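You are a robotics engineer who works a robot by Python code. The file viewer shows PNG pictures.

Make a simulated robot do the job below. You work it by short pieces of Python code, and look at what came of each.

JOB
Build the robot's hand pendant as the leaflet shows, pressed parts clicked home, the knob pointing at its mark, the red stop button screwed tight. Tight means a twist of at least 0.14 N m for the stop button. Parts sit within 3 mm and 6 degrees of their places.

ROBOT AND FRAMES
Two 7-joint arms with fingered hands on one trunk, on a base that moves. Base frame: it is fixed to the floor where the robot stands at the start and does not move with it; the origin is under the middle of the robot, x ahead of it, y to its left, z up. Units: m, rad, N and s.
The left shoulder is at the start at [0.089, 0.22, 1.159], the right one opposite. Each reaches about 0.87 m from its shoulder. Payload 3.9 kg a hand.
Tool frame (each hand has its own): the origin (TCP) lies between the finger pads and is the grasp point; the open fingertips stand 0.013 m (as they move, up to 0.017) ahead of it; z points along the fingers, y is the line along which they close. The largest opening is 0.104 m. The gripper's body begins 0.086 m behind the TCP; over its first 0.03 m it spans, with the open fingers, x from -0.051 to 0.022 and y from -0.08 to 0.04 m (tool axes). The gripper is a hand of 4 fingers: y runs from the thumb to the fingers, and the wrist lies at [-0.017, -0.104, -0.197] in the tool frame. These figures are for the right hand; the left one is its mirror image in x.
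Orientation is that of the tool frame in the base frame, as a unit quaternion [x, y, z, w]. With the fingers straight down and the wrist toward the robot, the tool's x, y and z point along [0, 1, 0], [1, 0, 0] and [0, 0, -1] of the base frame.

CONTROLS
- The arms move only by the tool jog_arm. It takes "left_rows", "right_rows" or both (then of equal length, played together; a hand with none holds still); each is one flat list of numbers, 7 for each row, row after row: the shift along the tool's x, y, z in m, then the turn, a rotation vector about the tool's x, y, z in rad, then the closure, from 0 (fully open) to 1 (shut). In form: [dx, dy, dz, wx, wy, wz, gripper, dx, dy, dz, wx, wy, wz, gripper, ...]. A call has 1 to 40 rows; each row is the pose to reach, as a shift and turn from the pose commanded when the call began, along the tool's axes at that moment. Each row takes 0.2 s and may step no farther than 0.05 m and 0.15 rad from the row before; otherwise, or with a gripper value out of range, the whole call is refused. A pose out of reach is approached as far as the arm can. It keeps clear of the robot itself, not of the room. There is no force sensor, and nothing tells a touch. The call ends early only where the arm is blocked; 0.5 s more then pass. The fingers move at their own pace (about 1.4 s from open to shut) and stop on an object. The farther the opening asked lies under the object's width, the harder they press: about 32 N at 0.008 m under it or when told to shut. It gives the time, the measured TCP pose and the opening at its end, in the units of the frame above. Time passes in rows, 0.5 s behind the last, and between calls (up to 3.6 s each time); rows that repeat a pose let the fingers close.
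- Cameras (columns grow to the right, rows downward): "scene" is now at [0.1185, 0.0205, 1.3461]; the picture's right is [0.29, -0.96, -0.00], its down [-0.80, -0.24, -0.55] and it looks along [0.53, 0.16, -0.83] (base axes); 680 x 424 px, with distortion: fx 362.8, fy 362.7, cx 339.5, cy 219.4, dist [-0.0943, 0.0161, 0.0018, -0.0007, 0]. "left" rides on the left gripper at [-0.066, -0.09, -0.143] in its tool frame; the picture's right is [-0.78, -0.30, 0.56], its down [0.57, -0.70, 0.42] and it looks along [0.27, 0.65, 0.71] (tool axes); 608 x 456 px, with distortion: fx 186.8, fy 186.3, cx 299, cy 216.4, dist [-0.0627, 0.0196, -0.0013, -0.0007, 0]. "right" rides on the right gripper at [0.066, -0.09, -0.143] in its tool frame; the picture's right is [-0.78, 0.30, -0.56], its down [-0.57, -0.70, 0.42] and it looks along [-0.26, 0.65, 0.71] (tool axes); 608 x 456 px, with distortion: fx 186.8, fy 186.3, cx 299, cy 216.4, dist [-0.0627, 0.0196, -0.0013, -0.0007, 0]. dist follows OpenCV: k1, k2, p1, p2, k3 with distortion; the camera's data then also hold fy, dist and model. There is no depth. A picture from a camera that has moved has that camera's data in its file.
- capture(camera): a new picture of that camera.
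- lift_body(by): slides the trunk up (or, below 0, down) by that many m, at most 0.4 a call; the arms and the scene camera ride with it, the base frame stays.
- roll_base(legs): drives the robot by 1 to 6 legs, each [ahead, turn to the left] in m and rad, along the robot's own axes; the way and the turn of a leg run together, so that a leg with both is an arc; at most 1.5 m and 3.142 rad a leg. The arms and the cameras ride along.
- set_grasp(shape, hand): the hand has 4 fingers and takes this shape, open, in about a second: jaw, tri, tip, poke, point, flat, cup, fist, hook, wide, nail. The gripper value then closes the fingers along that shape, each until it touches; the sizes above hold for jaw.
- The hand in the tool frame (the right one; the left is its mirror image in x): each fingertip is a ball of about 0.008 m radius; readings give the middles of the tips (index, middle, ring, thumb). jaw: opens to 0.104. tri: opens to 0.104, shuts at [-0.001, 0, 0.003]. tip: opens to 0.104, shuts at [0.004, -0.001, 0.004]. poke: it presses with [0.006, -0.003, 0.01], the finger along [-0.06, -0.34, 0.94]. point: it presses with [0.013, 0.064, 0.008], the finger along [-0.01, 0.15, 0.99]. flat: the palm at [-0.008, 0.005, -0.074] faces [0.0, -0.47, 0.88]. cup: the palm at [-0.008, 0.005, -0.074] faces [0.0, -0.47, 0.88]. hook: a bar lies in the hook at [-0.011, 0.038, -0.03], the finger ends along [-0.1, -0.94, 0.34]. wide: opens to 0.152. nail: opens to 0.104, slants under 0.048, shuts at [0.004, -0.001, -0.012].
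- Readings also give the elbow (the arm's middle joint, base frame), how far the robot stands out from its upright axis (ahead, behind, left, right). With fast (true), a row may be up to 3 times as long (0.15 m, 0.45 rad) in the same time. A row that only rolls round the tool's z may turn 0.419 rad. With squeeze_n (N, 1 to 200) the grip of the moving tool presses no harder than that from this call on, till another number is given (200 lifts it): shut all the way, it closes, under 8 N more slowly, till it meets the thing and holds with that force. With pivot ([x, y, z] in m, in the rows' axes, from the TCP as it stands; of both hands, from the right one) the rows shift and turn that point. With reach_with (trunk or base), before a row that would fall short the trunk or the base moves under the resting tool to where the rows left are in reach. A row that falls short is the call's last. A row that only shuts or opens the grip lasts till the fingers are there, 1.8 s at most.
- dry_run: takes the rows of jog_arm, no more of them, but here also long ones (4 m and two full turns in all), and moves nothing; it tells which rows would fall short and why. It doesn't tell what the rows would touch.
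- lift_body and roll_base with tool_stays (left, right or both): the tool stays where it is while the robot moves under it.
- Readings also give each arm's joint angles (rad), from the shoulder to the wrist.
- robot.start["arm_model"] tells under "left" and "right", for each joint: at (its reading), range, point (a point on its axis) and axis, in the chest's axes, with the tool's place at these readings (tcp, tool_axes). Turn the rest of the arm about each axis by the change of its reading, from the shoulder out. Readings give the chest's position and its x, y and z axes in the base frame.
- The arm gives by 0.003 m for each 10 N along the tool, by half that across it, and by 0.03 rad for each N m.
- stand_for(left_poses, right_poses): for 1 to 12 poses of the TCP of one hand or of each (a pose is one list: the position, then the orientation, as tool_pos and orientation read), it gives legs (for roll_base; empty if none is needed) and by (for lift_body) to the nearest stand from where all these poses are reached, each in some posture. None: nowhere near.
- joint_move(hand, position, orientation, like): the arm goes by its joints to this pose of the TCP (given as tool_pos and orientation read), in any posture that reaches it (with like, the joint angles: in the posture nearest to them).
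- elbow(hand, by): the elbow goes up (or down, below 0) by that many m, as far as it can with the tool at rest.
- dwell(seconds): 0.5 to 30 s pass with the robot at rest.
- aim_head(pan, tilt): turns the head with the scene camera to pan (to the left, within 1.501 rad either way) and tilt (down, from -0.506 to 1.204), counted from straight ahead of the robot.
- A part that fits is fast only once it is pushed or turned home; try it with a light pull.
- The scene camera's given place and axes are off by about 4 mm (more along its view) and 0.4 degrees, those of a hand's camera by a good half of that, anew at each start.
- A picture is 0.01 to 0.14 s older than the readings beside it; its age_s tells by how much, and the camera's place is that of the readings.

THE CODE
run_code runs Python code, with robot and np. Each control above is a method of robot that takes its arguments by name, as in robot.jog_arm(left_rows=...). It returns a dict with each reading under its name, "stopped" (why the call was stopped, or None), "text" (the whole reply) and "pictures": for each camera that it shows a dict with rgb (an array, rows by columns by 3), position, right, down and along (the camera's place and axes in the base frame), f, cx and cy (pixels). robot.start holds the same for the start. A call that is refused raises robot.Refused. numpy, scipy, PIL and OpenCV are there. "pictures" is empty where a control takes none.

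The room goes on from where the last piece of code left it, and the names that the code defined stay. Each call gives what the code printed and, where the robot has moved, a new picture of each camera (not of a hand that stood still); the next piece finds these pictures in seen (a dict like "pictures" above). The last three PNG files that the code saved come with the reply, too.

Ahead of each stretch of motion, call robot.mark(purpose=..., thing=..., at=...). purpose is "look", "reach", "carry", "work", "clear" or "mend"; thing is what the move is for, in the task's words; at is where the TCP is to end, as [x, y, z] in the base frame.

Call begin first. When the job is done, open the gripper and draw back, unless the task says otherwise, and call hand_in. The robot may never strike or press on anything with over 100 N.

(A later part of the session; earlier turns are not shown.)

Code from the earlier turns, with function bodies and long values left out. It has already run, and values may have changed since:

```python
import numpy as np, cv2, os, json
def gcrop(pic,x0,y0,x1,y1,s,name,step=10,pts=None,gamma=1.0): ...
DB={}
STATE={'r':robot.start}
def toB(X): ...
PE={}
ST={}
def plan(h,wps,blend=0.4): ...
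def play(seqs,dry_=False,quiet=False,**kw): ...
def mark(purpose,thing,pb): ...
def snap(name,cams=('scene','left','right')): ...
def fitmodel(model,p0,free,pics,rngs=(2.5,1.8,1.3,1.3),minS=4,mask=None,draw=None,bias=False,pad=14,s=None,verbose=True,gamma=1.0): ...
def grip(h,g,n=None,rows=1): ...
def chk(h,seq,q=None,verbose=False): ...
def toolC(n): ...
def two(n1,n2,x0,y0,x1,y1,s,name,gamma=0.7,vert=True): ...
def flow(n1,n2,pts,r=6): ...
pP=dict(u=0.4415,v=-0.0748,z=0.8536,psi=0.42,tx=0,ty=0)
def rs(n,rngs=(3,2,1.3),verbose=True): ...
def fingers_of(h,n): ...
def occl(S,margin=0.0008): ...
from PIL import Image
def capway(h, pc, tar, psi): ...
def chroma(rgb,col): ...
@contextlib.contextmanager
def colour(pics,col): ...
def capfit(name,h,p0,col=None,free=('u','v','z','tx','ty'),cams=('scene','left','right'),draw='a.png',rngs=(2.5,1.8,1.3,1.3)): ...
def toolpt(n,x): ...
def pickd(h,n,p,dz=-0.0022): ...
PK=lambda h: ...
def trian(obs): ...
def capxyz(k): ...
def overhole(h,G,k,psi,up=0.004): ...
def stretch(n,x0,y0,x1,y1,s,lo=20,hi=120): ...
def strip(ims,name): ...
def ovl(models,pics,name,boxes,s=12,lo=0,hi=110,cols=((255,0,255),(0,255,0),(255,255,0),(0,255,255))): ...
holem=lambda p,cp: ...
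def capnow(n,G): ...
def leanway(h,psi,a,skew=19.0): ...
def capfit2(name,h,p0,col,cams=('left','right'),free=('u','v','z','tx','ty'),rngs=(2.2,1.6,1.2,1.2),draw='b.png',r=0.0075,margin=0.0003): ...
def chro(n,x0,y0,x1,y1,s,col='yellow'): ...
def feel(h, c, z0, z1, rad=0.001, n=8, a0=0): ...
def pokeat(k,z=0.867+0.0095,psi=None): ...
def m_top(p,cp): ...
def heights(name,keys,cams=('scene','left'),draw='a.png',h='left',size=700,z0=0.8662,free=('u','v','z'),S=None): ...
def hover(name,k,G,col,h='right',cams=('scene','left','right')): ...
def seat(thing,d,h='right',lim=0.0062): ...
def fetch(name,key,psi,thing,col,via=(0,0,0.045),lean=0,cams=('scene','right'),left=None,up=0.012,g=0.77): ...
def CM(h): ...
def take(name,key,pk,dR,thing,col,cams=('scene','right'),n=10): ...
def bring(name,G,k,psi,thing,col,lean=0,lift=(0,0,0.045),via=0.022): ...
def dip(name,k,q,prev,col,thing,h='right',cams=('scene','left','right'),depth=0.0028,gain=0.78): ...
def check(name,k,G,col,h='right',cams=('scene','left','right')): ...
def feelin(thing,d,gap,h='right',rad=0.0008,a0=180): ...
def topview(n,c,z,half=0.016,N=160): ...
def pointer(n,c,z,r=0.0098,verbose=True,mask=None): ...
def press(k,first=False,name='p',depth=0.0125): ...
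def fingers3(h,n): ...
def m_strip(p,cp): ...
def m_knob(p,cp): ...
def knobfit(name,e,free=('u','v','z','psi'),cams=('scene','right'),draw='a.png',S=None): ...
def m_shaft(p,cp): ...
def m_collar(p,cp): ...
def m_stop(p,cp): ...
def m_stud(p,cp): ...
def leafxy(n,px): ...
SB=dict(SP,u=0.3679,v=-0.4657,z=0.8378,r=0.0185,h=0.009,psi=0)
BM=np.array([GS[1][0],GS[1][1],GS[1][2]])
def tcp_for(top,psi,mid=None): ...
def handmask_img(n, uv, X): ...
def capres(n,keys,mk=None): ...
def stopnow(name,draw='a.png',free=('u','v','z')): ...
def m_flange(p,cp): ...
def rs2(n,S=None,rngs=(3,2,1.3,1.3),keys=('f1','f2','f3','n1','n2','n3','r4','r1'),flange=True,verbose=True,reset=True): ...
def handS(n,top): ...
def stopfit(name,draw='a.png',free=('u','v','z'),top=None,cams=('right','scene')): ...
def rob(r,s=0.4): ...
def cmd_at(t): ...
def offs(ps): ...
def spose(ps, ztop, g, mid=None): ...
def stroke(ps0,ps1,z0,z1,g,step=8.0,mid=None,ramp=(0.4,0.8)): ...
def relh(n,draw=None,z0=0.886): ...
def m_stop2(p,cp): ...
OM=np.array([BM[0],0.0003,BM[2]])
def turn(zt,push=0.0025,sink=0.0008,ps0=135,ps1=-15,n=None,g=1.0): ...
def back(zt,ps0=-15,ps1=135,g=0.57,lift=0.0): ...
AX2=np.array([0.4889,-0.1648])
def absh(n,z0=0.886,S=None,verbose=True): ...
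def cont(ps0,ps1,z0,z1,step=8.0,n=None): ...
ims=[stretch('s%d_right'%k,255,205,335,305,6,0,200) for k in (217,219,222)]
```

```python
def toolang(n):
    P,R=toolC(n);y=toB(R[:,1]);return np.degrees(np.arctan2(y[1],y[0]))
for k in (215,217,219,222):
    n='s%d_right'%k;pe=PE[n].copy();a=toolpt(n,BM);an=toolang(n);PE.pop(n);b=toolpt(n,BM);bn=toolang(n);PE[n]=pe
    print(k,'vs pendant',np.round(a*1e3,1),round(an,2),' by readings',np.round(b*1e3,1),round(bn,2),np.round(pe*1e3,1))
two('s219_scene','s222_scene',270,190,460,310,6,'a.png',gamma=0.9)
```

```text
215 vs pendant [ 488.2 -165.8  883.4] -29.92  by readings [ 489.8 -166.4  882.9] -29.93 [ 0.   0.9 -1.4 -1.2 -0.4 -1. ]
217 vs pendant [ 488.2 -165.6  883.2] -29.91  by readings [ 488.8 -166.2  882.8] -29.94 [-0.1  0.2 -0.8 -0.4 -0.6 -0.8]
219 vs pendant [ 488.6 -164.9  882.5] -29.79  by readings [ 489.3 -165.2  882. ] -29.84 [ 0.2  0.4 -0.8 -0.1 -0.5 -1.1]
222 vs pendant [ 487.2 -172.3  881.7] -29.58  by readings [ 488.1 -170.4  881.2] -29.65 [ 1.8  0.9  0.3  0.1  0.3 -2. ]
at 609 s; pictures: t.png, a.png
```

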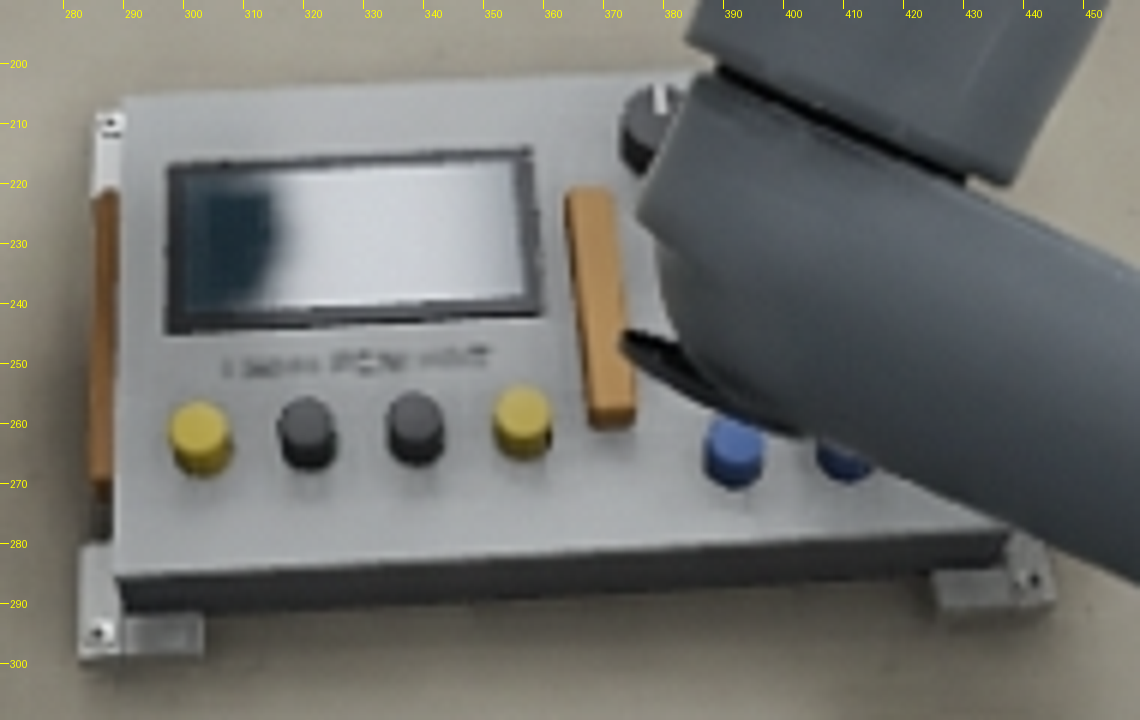

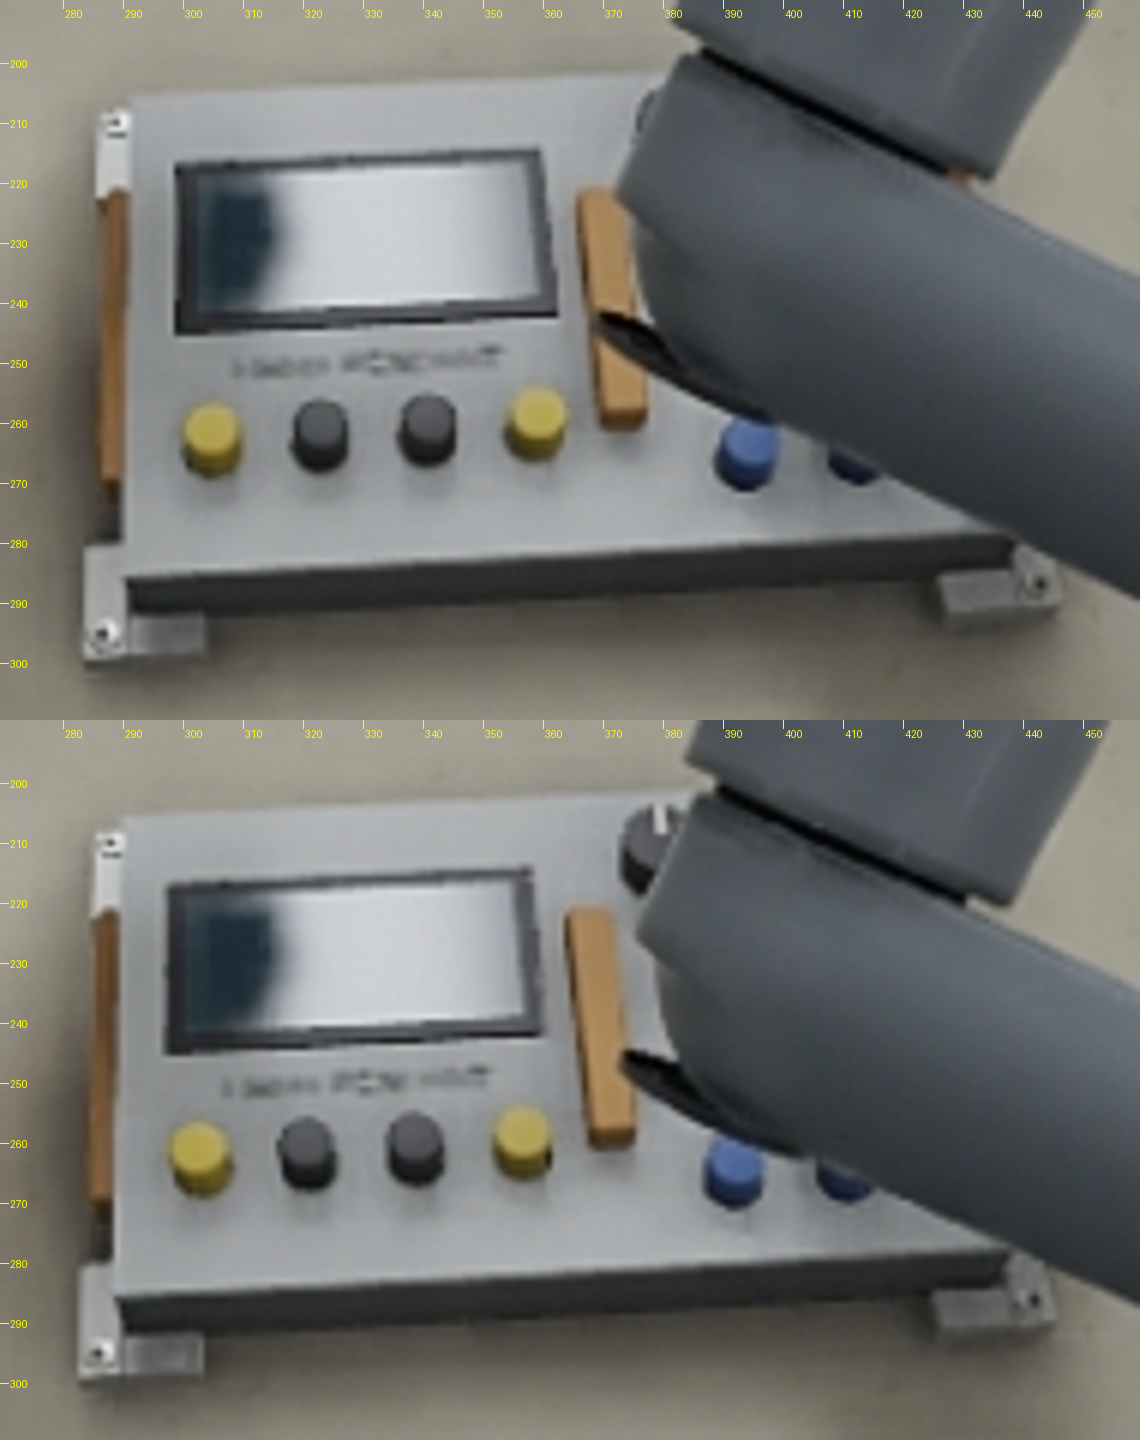

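```python
r0=STATE['r']
mark('clear','red stop button',ST['right'][:3])
r=grip('right',0.57)
snap('s223')
print(np.array(r0['right_joint angles']),np.array(r['right_joint angles']))
print(r0['chest axes'],r['chest axes'],r0['chest position'],r['chest position'])
absh('s223_right',0.882)
for k in (219,222,223):
    n='s%d_right'%k;pe=PE[n].copy();a=toolpt(n,BM);an=toolang(n);PE.pop(n);b=toolpt(n,BM);bn=toolang(n);PE[n]=pe
    print(k,'vs pendant',np.round(a*1e3,1),round(an,2),' by readings',np.round(b*1e3,1),round(bn,2),np.round(pe*1e3,1))
pts={'nestNL':(286,295),'nestFL':(288,210),'nestNR':(442,287),'leaf':(420,16),'rail':(107,243),'pnlNL':(290,286),'pnlFL':(291,206),'handle':(370,259),'dispNL':(300,244),'dispFR':(358,215),'r1':(304,262),'r4':(358,259),'n3':(393,265),'text':(320,251)}
for k in (222,223):
    f=flow('s219_scene','s%d_scene'%k,list(pts.values()),r=7);print(k,{a:np.round(b,2).tolist() for a,b in zip(pts,f.astype(float))})
ims=[stretch('s%d_right'%k,245,205,335,305,5,0,200) for k in (219,222,223)];strip(ims,'a.png')
```

```text
right t 610.1 tcp [ 0.4921 -0.1665  0.8786] psi -29.8 off mm [-0.3 -1.2  3.9] deg [ 0.22 -0.29  0.16] gap 0.0444 stopped None
[[  8.5  30.1   3.2]
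 [-10.6  31.4   3.8]
 [-30.1  -6.4 -54. ]
 [  0.1 -31.5   3.2]]
[ 0.756  0.476 -1.178  1.909  0.222 -1.634  1.518] [ 0.759  0.468 -1.178  1.902  0.223 -1.639  1.522]
[[1.0, -0.0027, 0.0005], [0.0027, 1.0, 0.0011], [-0.0005, -0.0011, 1.0]] [[1.0, -0.0014, -0.0002], [0.0014, 1.0, 0.0], [0.0002, 0.0, 1.0]] [-0.0008, -0.0008, 1.2088] [-0.0, 0.0009, 1.2088]
s223_right top 882.23 side -0.00 | luma 883.03 0.01 | tool 881.26
219 vs pendant [ 488.6 -164.9  882.5] -29.79  by readings [ 489.3 -165.2  882. ] -29.84 [ 0.2  0.4 -0.8 -0.1 -0.5 -1.1]
222 vs pendant [ 487.2 -172.3  881.7] -29.58  by readings [ 488.1 -170.4  881.2] -29.65 [ 1.8  0.9  0.3  0.1  0.3 -2. ]
223 vs pendant [ 489.1 -168.7  881.3] -29.83  by readings [ 490.5 -167.4  880.3] -29.87 [ 1.6  1.  -0.6 -0.7  0.4 -1.8]
222 {'nestNL': [-0.91, -0.15], 'nestFL': [-0.69, 0.02], 'nestNR': [-0.77, -1.22], 'leaf': [-1.41, 0.27], 'rail': [-0.18, 0.17], 'pnlNL': [-1.09, -0.19], 'pnlFL': [-0.72, -0.0], 'handle': [-1.77, -0.25], 'dispNL': [-1.53, -0.08], 'dispFR': [-1.75, -0.15], 'r1': [-1.75, -0.12], 'r4': [-1.94, -0.18], 'n3': [-2.14, -0.23], 'text': [-2.29, -0.03]}
223 {'nestNL': [-0.31, 0.21], 'nestFL': [-0.29, 0.28], 'nestNR': [0.04, -1.05], 'leaf': [-0.26, 0.25], 'rail': [0.08, 0.09], 'pnlNL': [-0.44, 0.15], 'pnlFL': [-0.3, 0.27], 'handle': [-1.15, 0.16], 'dispNL': [-0.6, 0.15], 'dispFR': [-0.94, 0.11], 'r1': [-1.26, 0.13], 'r4': [-1.26, 0.25], 'n3': [-1.29, 0.18], 'text': [-1.43, 0.22]}
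at 610 s; pictures: scene, right, a.png
```

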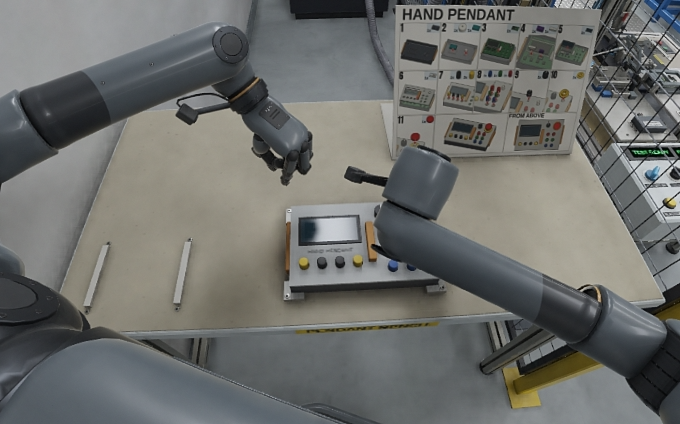

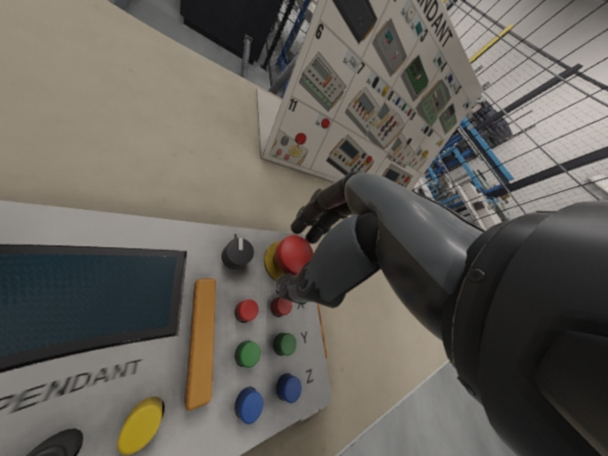

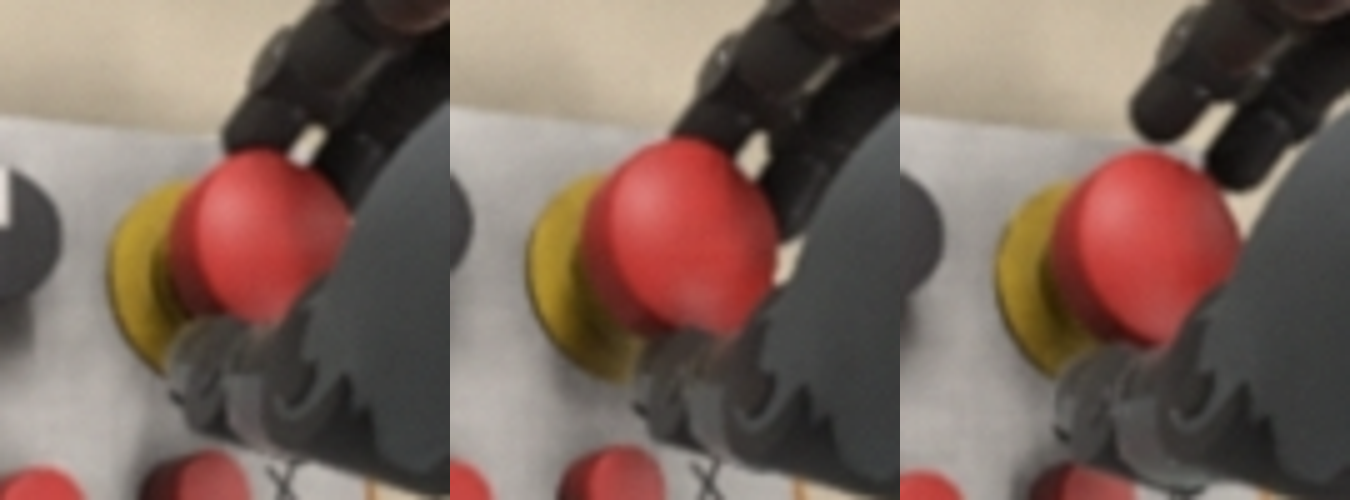

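```python
AX=np.array([0.4889,-0.1628])
ret=stroke(-30,25,0.8818,0.8816,0.57,mid=OM)
first=ST['right'].copy();first[:3]=(first[:3]+spose(-30,0.8818,0.57,OM)[:3])/2
sq=np.vstack([first,ret]);t=play({'right':sq},dry_=True);assert t.startswith('every row'),t
mark('reach','red stop button',sq[-1,:3]);r=play({'right':sq});print(np.round(np.array(r['right_fingertips'])[[0,1,3]]*1e3,1).tolist())
snap('s224');absh('s224_right',0.882);absh('s224_scene',0.882)
n='s224_right';print(np.round(toolpt(n,OM)*1e3,1),toolang(n),np.round(PE[n]*1e3,1))
e=stopfit('s224',top=np.r_[AX2,0.882])
```

```text
right t 612.5 tcp [ 0.4901 -0.1628  0.8804] psi 25.2 off mm [0.  0.2 4.3] deg [ 0.26 -0.4   0.17] gap 0.0447 stopped None
[[8.5, 30.1, 3.2], [-10.6, 31.4, 3.8], [0.1, -31.5, 3.2]]
s224_right top 881.89 side 0.22 | luma 881.91 0.03 | tool 882.18
s224_scene top 882.52 side 0.54 | luma 882.48 -0.11 | tool 882.18
[ 489.8 -165.   882.2] 25.301560973128556 [ 0.7  0.9 -0.8  1.1 -1.3 -1.8]
rs2 s224_right [ 0.6  0.9 -0.8  1.3 -0.9 -2.2] n 303 parts 9 med 0.19
rs2 s224_scene [ 0.6  0.1 -0.4 -0.4  1.4 -1. ] n 311 parts 9 med 0.19
carried {'u': 488.67, 'v': -165.51, 'z': 882.29, 'psi': 5.0, 'tx': -0.11, 'ty': 0.09}
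{'u': 488.6, 'v': -165.0, 'z': 882.5, 'r': 18.5, 'h': 9.0, 'tx': 0.0, 'ty': 0.0, 'psi': 0.0} med 0.19 n [30, 33]
at 613 s; pictures: scene, right, a.png
```

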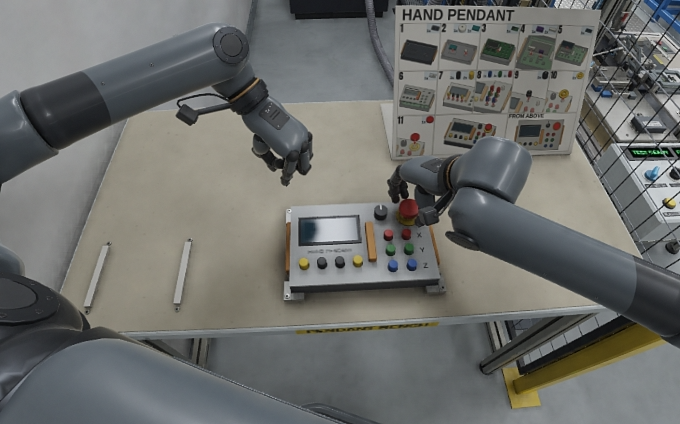

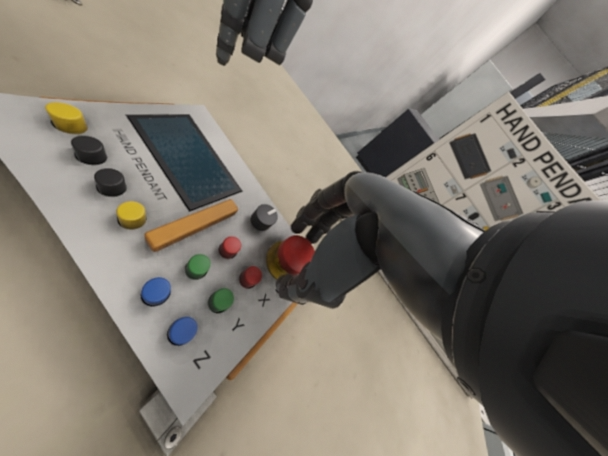

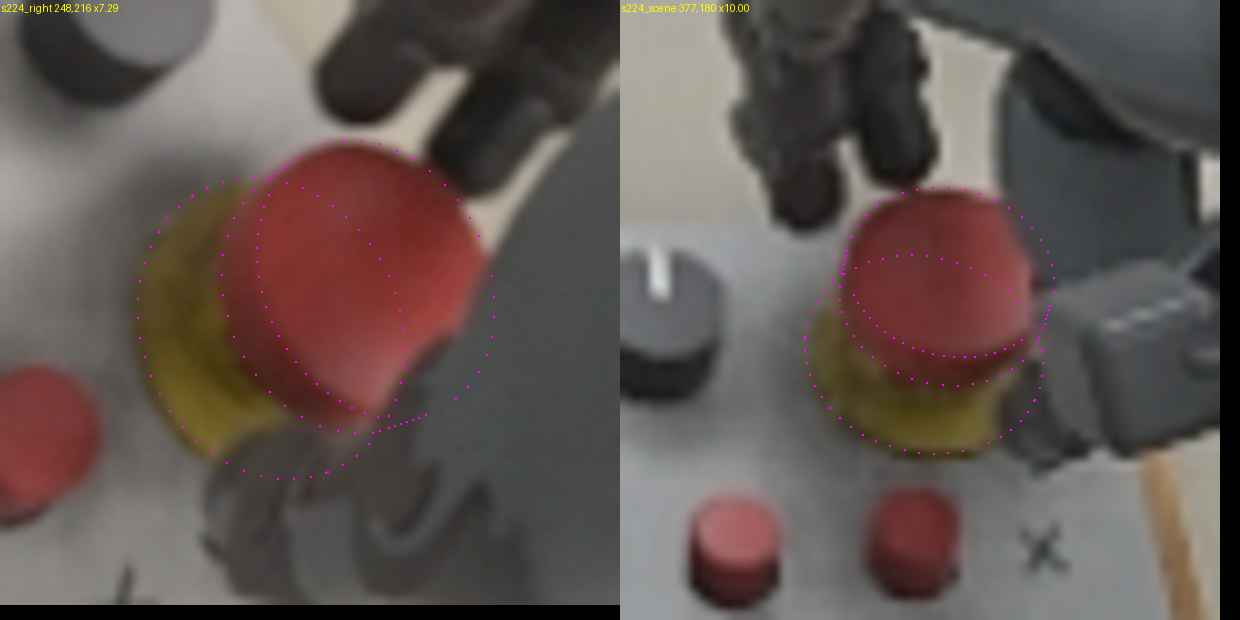

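```python
a=ST['right'].copy();a[6]=1.0
mid=np.array([BM[0],0.0,BM[2]])
st=np.array([spose(25-12*t,0.8812,1.0,mid) for t in (0.15,0.4,0.65,0.87,1.0)])
sq=np.vstack([a,st]);mark('work','red stop button',sq[-1,:3])
r=play({'right':sq},squeeze_n=20);print(np.round(np.array(r['right_fingertips'])[[0,1,3]]*1e3,1).tolist())
snap('s225');absh('s225_right',0.882)
n='s225_right';print(np.round(toolpt(n,BM)*1e3,1),toolang(n)-ST['right'][3],np.round(PE[n]*1e3,1))
ims=[stretch('s%d_right'%k,245,205,335,305,5,0,200) for k in (219,224,225)];strip(ims,'a.png')
```

```text
right t 614.6 tcp [ 0.4888 -0.1619  0.8793] psi 13.6 off mm [-1.8  0.9  3.5] deg [ 0.39 -0.27  0.57] gap 0.027 stopped None
[[8.8, 19.0, 4.0], [-11.2, 22.2, 3.8], [-2.8, -25.0, 1.4]]
s225_right top 882.21 side 0.13 | luma 882.36 0.19 | tool 882.13
[ 488.4 -163.7  882.1] 0.9362525273577234 [ 1.2  0.  -0.2  3.7 -3.5 -3.9]
at 615 s; pictures: scene, right, a.png
```

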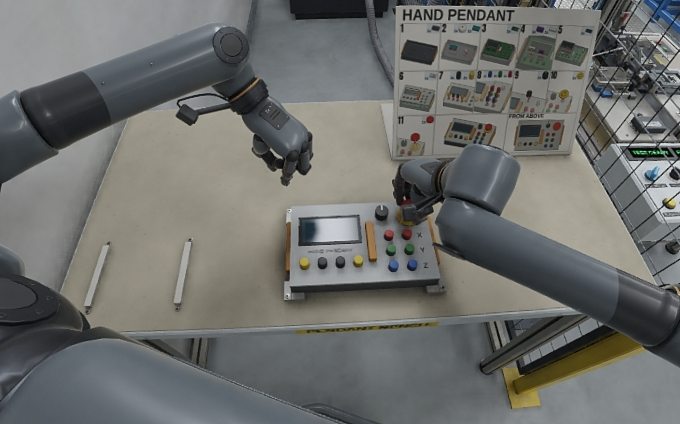

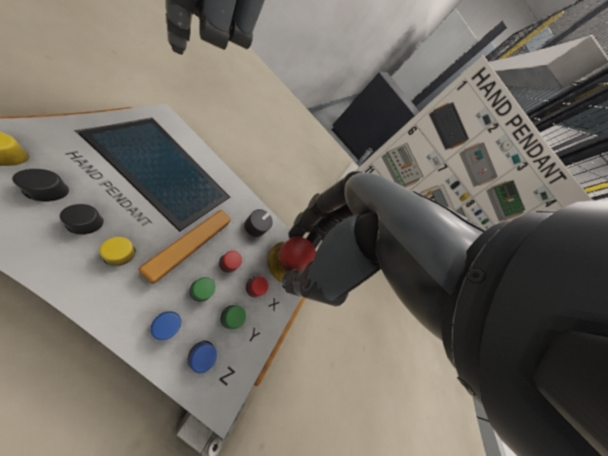

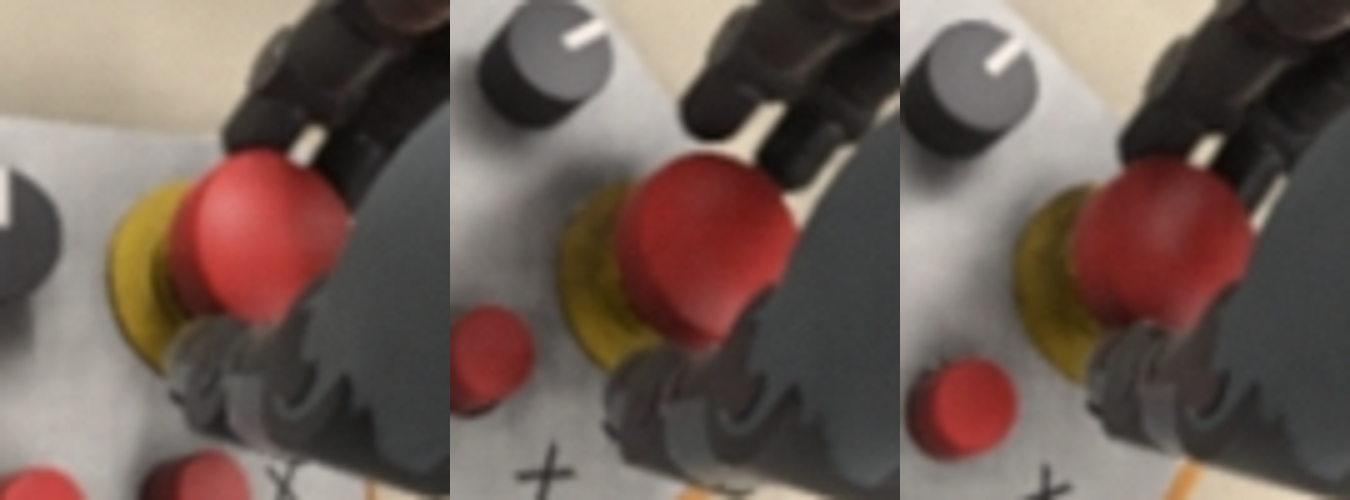

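```python
st=np.array([spose(13-6*t,0.8812,1.0,mid) for t in (0.3,0.7,1.0)])
mark('work','red stop button',st[-1,:3])
r=play({'right':st});print(np.round(np.array(r['right_fingertips'])[[0,1,3]]*1e3,1).tolist())
snap('s226');absh('s226_right',0.882)
n='s226_right';print(np.round(toolpt(n,BM)*1e3,1),toolang(n)-ST['right'][3],np.round(PE[n]*1e3,1))
ims=[stretch('s%d_right'%k,245,205,335,305,5,0,200) for k in (224,225,226)];strip(ims,'a.png')
```

```text
right t 615.7 tcp [ 0.4889 -0.1619  0.8794] psi 8.2 off mm [-1.8  1.   3.6] deg [ 0.46 -0.22  1.19] gap 0.0267 stopped None
[[8.8, 19.0, 4.0], [-11.2, 22.2, 3.8], [-2.8, -25.0, 1.4]]
s226_right top 881.48 side 0.30 | luma 880.49 0.52 | tool 881.98
[ 488.6 -162.9  882. ] 1.3970795193382521 [ 0.6 -0.6 -0.2  2.6 -2.5 -3.4]
at 616 s; pictures: scene, right, a.png
```

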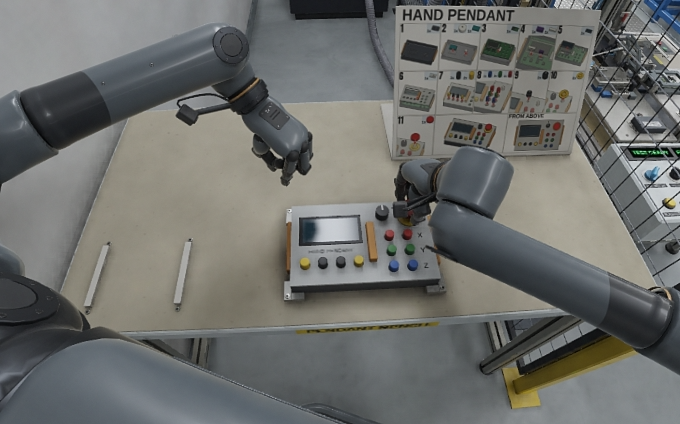

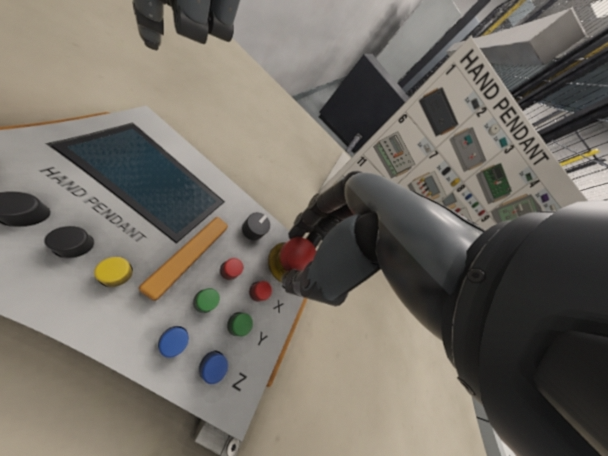

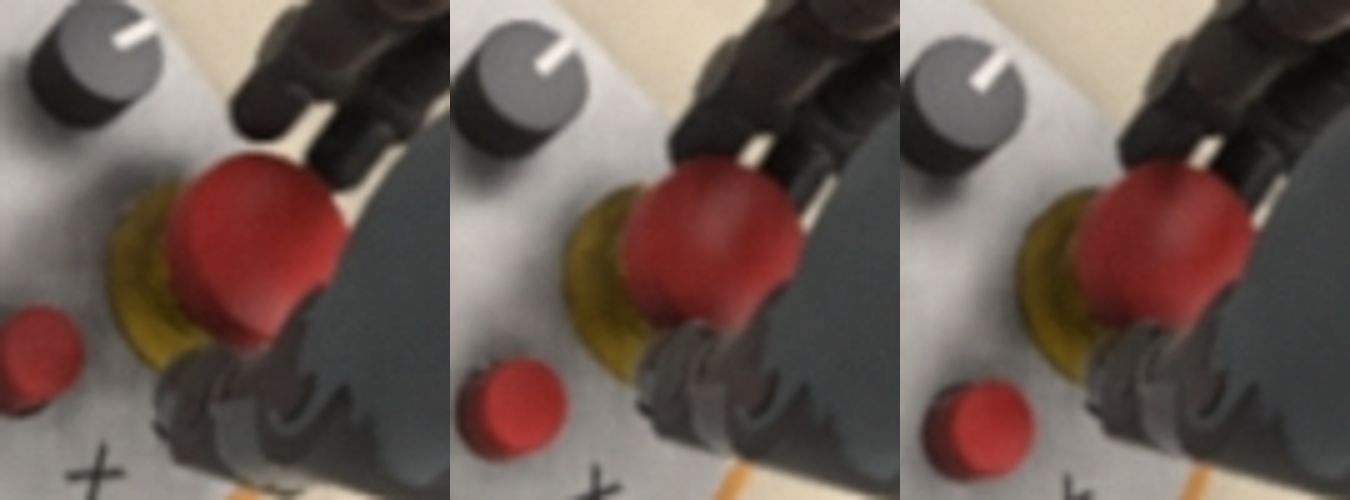

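```python
a=ST['right'].copy();a[6]=0.57;rows=[a]
for dz,g in ((0.004,0.57),(0.014,0.55),(0.030,0.45),(0.046,0.3),(0.056,0.15),(0.060,0.0)):
    x=a.copy();x[2]+=dz;x[6]=g;rows.append(x)
sq=np.array(rows);mark('clear','red stop button',sq[-1,:3])
t=play({'right':sq},dry_=True);assert t.startswith('every row'),t
r=play({'right':sq})
snap('s227')
Image.fromarray(DB['s227_right']['rgb']).resize((1216,912),Image.BICUBIC).save('a.png')
gcrop(DB['s227_scene'],270,170,460,310,6,'b.png',gamma=0.9)
```

```text
right t 618.4 tcp [ 0.4899 -0.163   0.9393] psi 7.3 off mm [-0.8 -0.2  3.5] deg [ 0.46 -0.22  0.26] gap 0.0945 stopped None
at 618 s; pictures: scene, right, a.png, b.png
```

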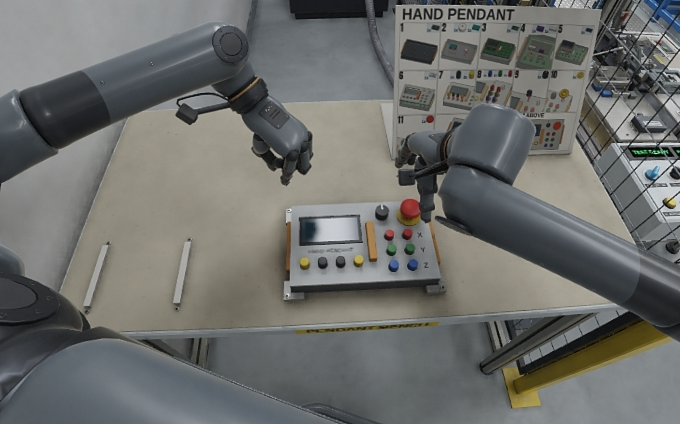

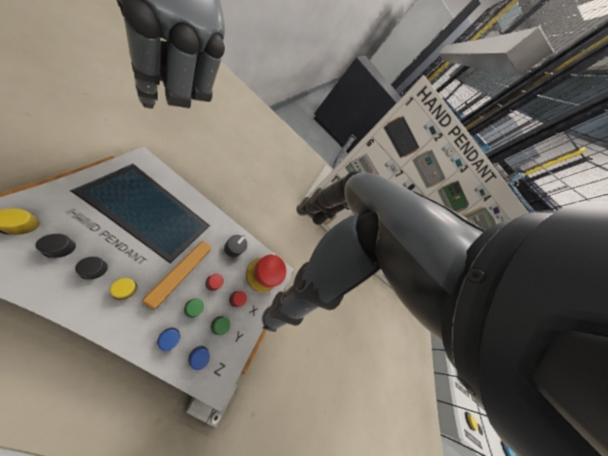

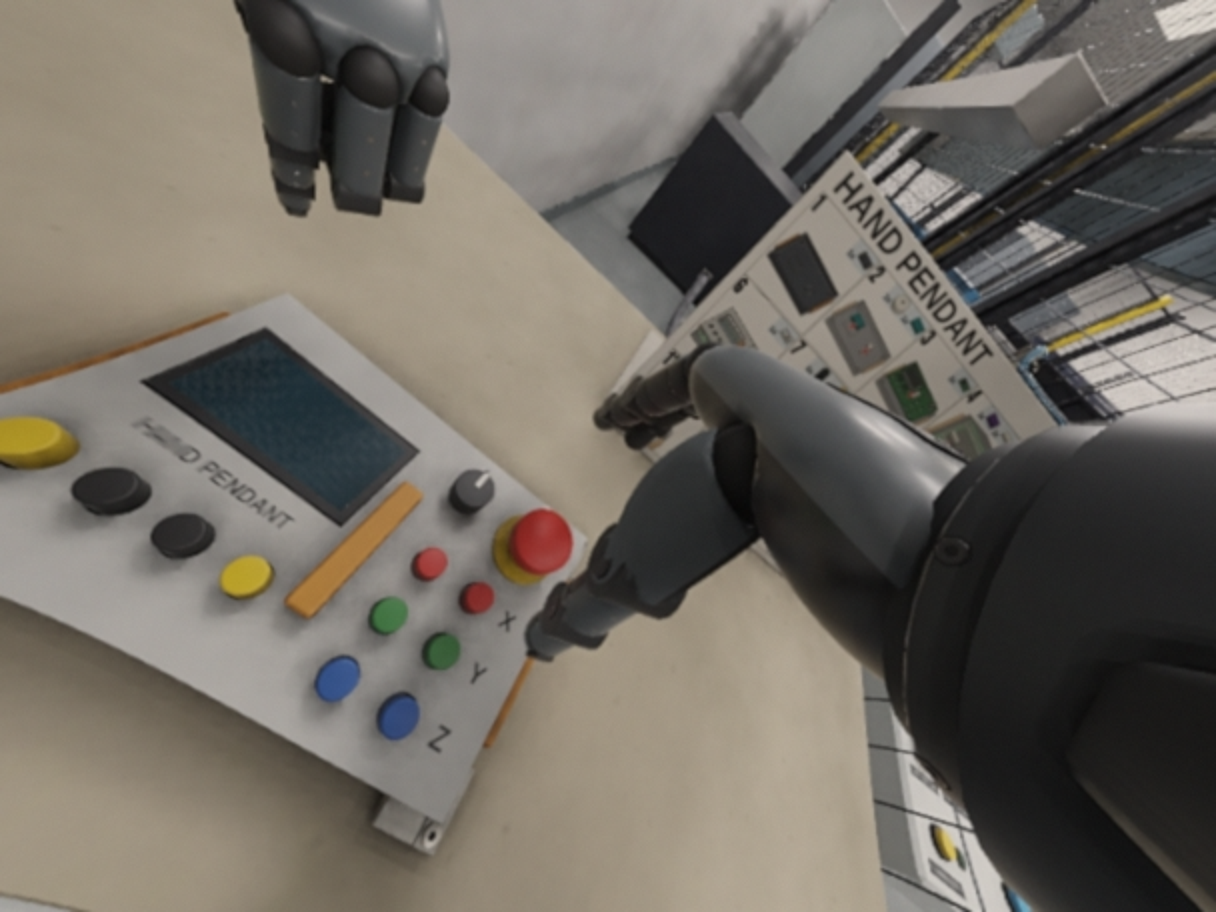

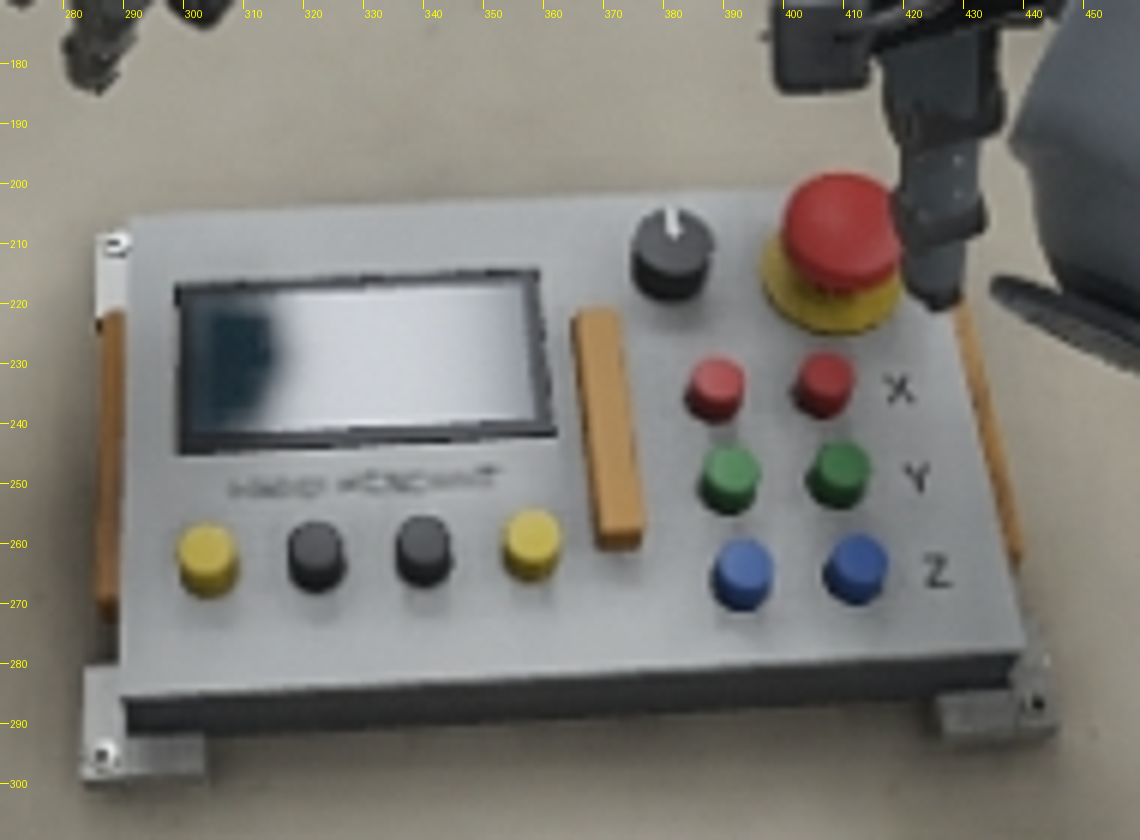

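```python
pics=['s227_scene','s227_right','s227_left']
for n in pics: rs(n)
S_=fingers3('right','s227_right')
Q=heights('s227',['r1','r2','r3','r4','n1','n2','n3','f1','f2','f3'],cams=('scene','right'),h='right',S=S_,z0=0.8657,draw='a.png')
with colour(pics[:2],'red'):
    fitmodel(m_stop,dict(SB,u=0.4888,v=-0.1648,z=0.882),['u','v','z','tx','ty'],pics[:2],rngs=(2,1.5,1.3),mask=occl(S_))
```

```text
resect s227_scene [-0.3 -0.4 -0.2 -1.1 -0.7 -2.6] n 128 med 0.20
resect s227_right [-0.3 -0.9 -0.2  0.6 -0.8 -3.2] n 113 med 0.10
resect s227_left [ 0.2 -0.2  0.3  0.3  1.5 -3.5] n 111 med 0.11
r1 {'u': 397.5, 'v': -65.0, 'z': 866.7, 'r': 7.4} med 0.19 n [28, 17]
r2 {'u': 397.5, 'v': -35.5, 'z': 867.5, 'r': 7.4} med 0.14 n [27, 26]
r3 {'u': 397.4, 'v': -5.6, 'z': 867.0, 'r': 7.4} med 0.20 n [27, 25]
r4 {'u': 398.1, 'v': 24.6, 'z': 863.5, 'r': 7.4} med 0.28 n [28, 14]
n1 {'u': 444.9, 'v': -122.7, 'z': 867.5, 'r': 7.4} med 0.10 n [28, 28]
n2 {'u': 415.4, 'v': -122.8, 'z': 867.5, 'r': 7.4} med 0.11 n [28, 28]
n3 {'u': 385.5, 'v': -123.0, 'z': 867.1, 'r': 7.4} med 0.10 n [28, 24]
f1 {'u': 445.0, 'v': -154.3, 'z': 867.9, 'r': 7.4} med 0.11 n [26, 28]
f2 {'u': 415.4, 'v': -154.7, 'z': 867.1, 'r': 7.4} med 0.11 n [28, 28]
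f3 {'u': 385.6, 'v': -154.9, 'z': 867.0, 'r': 7.4} med 0.18 n [28, 27]
{'u': 486.8, 'v': -164.5, 'z': 883.5, 'r': 18.5, 'h': 9.0, 'tx': 1.89, 'ty': -0.64, 'psi': 0.0} med 0.14 n [44, 58]
at 618 s; pictures: a.png
```

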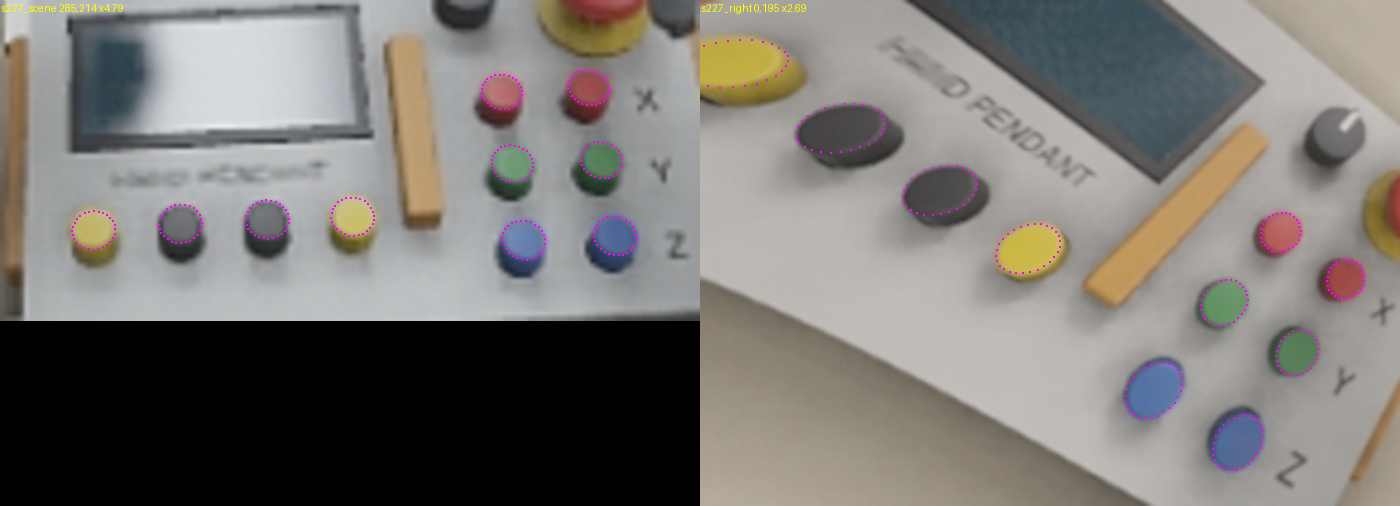

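```python
pics=['s227_scene','s227_left']
Q=heights('s227',['r1','r2','r3','r4','n1','n2','n3','f1','f2','f3'],cams=('scene','left'),h='right',S=S_,z0=0.8657,draw='a.png')
rs('s204_left');rs('s204_scene')
Q0=heights('s204',['r1','r2','r3','r4','n1','n2','n3','f1','f2','f3'],cams=('scene','left'),h='right',S=S_[:1],z0=0.8657,draw=None)
two('s204_left','s227_left',255,130,420,280,4.3,'b.png',gamma=0.8,vert=False)
```

```text
r1 {'u': 398.1, 'v': -65.3, 'z': 865.7, 'r': 7.4} med 0.18 n [28, 26]
r2 {'u': 398.1, 'v': -35.0, 'z': 866.3, 'r': 7.4} med 0.11 n [26, 26]
r3 {'u': 398.0, 'v': -5.1, 'z': 866.3, 'r': 7.4} med 0.11 n [27, 26]
r4 {'u': 397.6, 'v': 24.7, 'z': 865.6, 'r': 7.4} med 0.21 n [28, 24]
n1 {'u': 445.8, 'v': -123.1, 'z': 866.0, 'r': 7.4} med 0.10 n [28, 28]
n2 {'u': 416.0, 'v': -123.2, 'z': 866.2, 'r': 7.4} med 0.12 n [28, 28]
n3 {'u': 386.0, 'v': -123.3, 'z': 865.8, 'r': 7.4} med 0.13 n [28, 28]
f1 {'u': 446.1, 'v': -155.0, 'z': 865.6, 'r': 7.4} med 0.10 n [27, 28]
f2 {'u': 416.2, 'v': -155.4, 'z': 865.5, 'r': 7.4} med 0.11 n [28, 28]
f3 {'u': 386.1, 'v': -155.2, 'z': 865.8, 'r': 7.4} med 0.11 n [28, 28]
resect s204_left [ 0.2 -0.2 -0.1  1.5  1.4 -2.8] n 113 med 0.11
resect s204_scene [-0.4 -0.3  0.  -0.8 -1.  -0.6] n 133 med 0.10
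r1 {'u': 398.7, 'v': -65.7, 'z': 865.4, 'r': 7.4} med 0.19 n [27, 28]
r2 {'u': 398.6, 'v': -35.5, 'z': 866.3, 'r': 7.4} med 0.10 n [26, 24]
r3 {'u': 398.3, 'v': -5.6, 'z': 866.4, 'r': 7.4} med 0.10 n [26, 25]
r4 {'u': 397.8, 'v': 24.5, 'z': 865.9, 'r': 7.4} med 0.15 n [26, 25]
n1 {'u': 446.8, 'v': -123.0, 'z': 865.7, 'r': 7.4} med 0.10 n [28, 28]
n2 {'u': 416.8, 'v': -123.5, 'z': 865.8, 'r': 7.4} med 0.11 n [28, 28]
n3 {'u': 386.9, 'v': -123.6, 'z': 865.9, 'r': 7.4} med 0.11 n [28, 28]
f1 {'u': 447.3, 'v': -155.0, 'z': 865.4, 'r': 7.4} med 0.09 n [28, 28]
f2 {'u': 417.2, 'v': -155.3, 'z': 865.6, 'r': 7.4} med 0.11 n [28, 28]
f3 {'u': 387.2, 'v': -155.4, 'z': 865.5, 'r': 7.4} med 0.19 n [28, 28]
at 618 s; pictures: a.png, t.png, b.png
```

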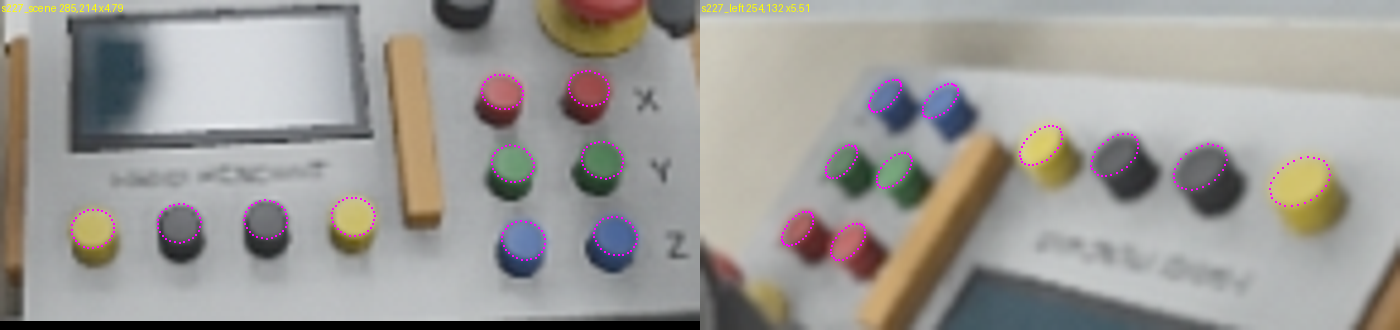

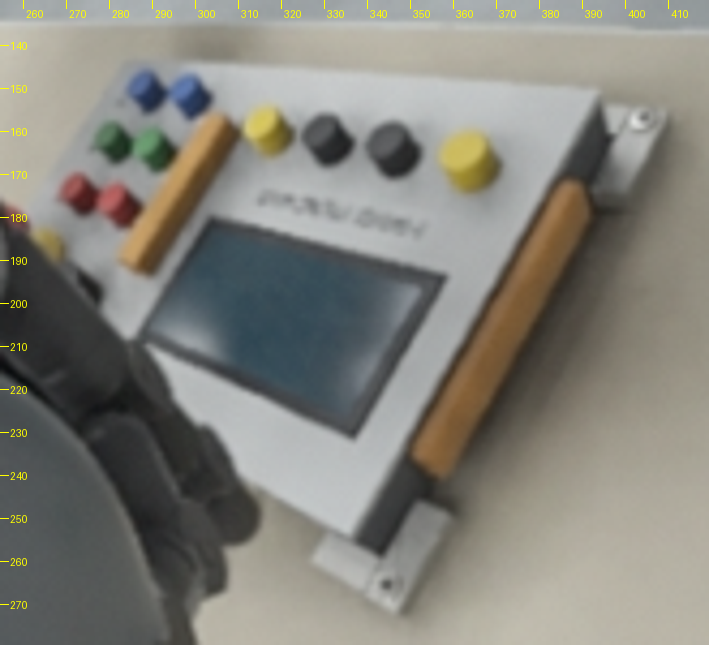

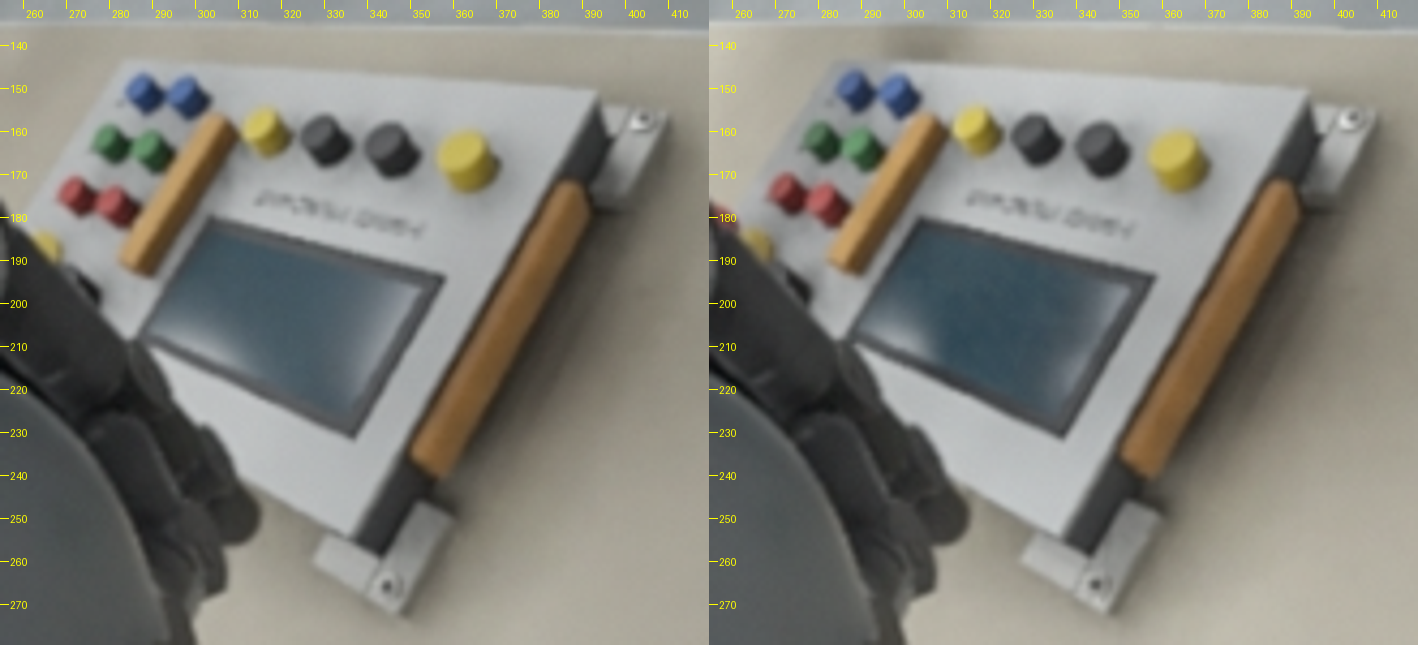

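```python
for nm in ('s203','s227'):
    for n in (nm+'_scene',nm+'_right'):
        rs2(n,verbose=False)
    q=knobfit(nm,dict(u=0.4926,v=-0.1146,z=0.8708,psi=0),S=[(np.zeros(3),0.001)],draw='a.png')
    for n in (nm+'_scene',nm+'_right'):pointer(n,(q['u'],q['v']),q['z'])
print(pP)
wr=[dict(p=[0.45,-0.25,0.955],psi=14),dict(p=[0.40,-0.36,0.955],psi=20)]
wl=[dict(p=[0.52,0.10,0.945],psi=-105),dict(p=[0.46,0.19,0.96],psi=-80)]
sr=plan('right',wr);sl=plan('left',wl);print(chk('right',sr,verbose=True),chk('left',sl,verbose=True));print(play({'right':sr,'left':sl},dry_=True)[:80])
print(chk('left',ST['left'][None],verbose=True))
```

```text
{'u': 492.3, 'v': -114.7, 'z': 870.8, 'r': 11.6, 'h': 16.8, 'tx': 0.0, 'ty': 0.0, 's0': 0.7, 's1': 11.5, 'w': 3.4, 'dz': 0.5, 'psi': -0.39} med 0.10 n [90, 90]
s203_scene axis 3.6  centroid dir -1.6 [0.92 2.26]
s203_right axis 1.2  centroid dir 1.0 [0.94 2.4 ]
{'u': 492.3, 'v': -115.0, 'z': 871.1, 'r': 11.6, 'h': 16.8, 'tx': 0.0, 'ty': 0.0, 's0': 0.7, 's1': 11.5, 'w': 3.4, 'dz': 0.5, 'psi': -0.4} med 0.10 n [89, 87]
s227_scene axis 2.1  centroid dir -1.7 [0.92 2.21]
s227_right axis 0.1  centroid dir -0.2 [0.97 2.38]
{'u': 0.4415, 'v': -0.0748, 'z': 0.8536, 'psi': 0.42, 'tx': 0, 'ty': 0}
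right {'wall': 0.592, 'fence': 0.153, 'elbow_bench': 0.185, 'j6': -1.272, 'lim': 0.198} end q [ 0.59  1.48 -0.79  2.31  1.19 -0.8   0.34] elbow [-0.02 -0.53  1.2 ]
left {'wall': -0.001, 'fence': 0.639, 'elbow_bench': 0.2, 'j6': -1.262, 'lim': 0.0} end q [ 0.31  2.33 -0.72  2.31  2.86 -0.57 -1.41] elbow [0.22 0.39 1.39]
{'wall': 0.592, 'fence': 0.153, 'elbow_bench': 0.185, 'j6': -1.272, 'lim': 0.198} {'wall': -0.001, 'fence': 0.639, 'elbow_bench': 0.2, 'j6': -1.262, 'lim': 0.0}
every row is in reach
left fingertips at the last pose, as now bent (base frame)
left {'wall': 0.052, 'fence': 0.633, 'elbow_bench': 0.197, 'j6': -1.284, 'lim': 0.617} end q [ 0.57  1.29 -0.62  1.9   1.95 -1.28 -1.17] elbow [0.36 0.38 1.15]
{'wall': 0.052, 'fence': 0.633, 'elbow_bench': 0.197, 'j6': -1.284, 'lim': 0.617}
at 620 s; pictures: scene, a.png
```

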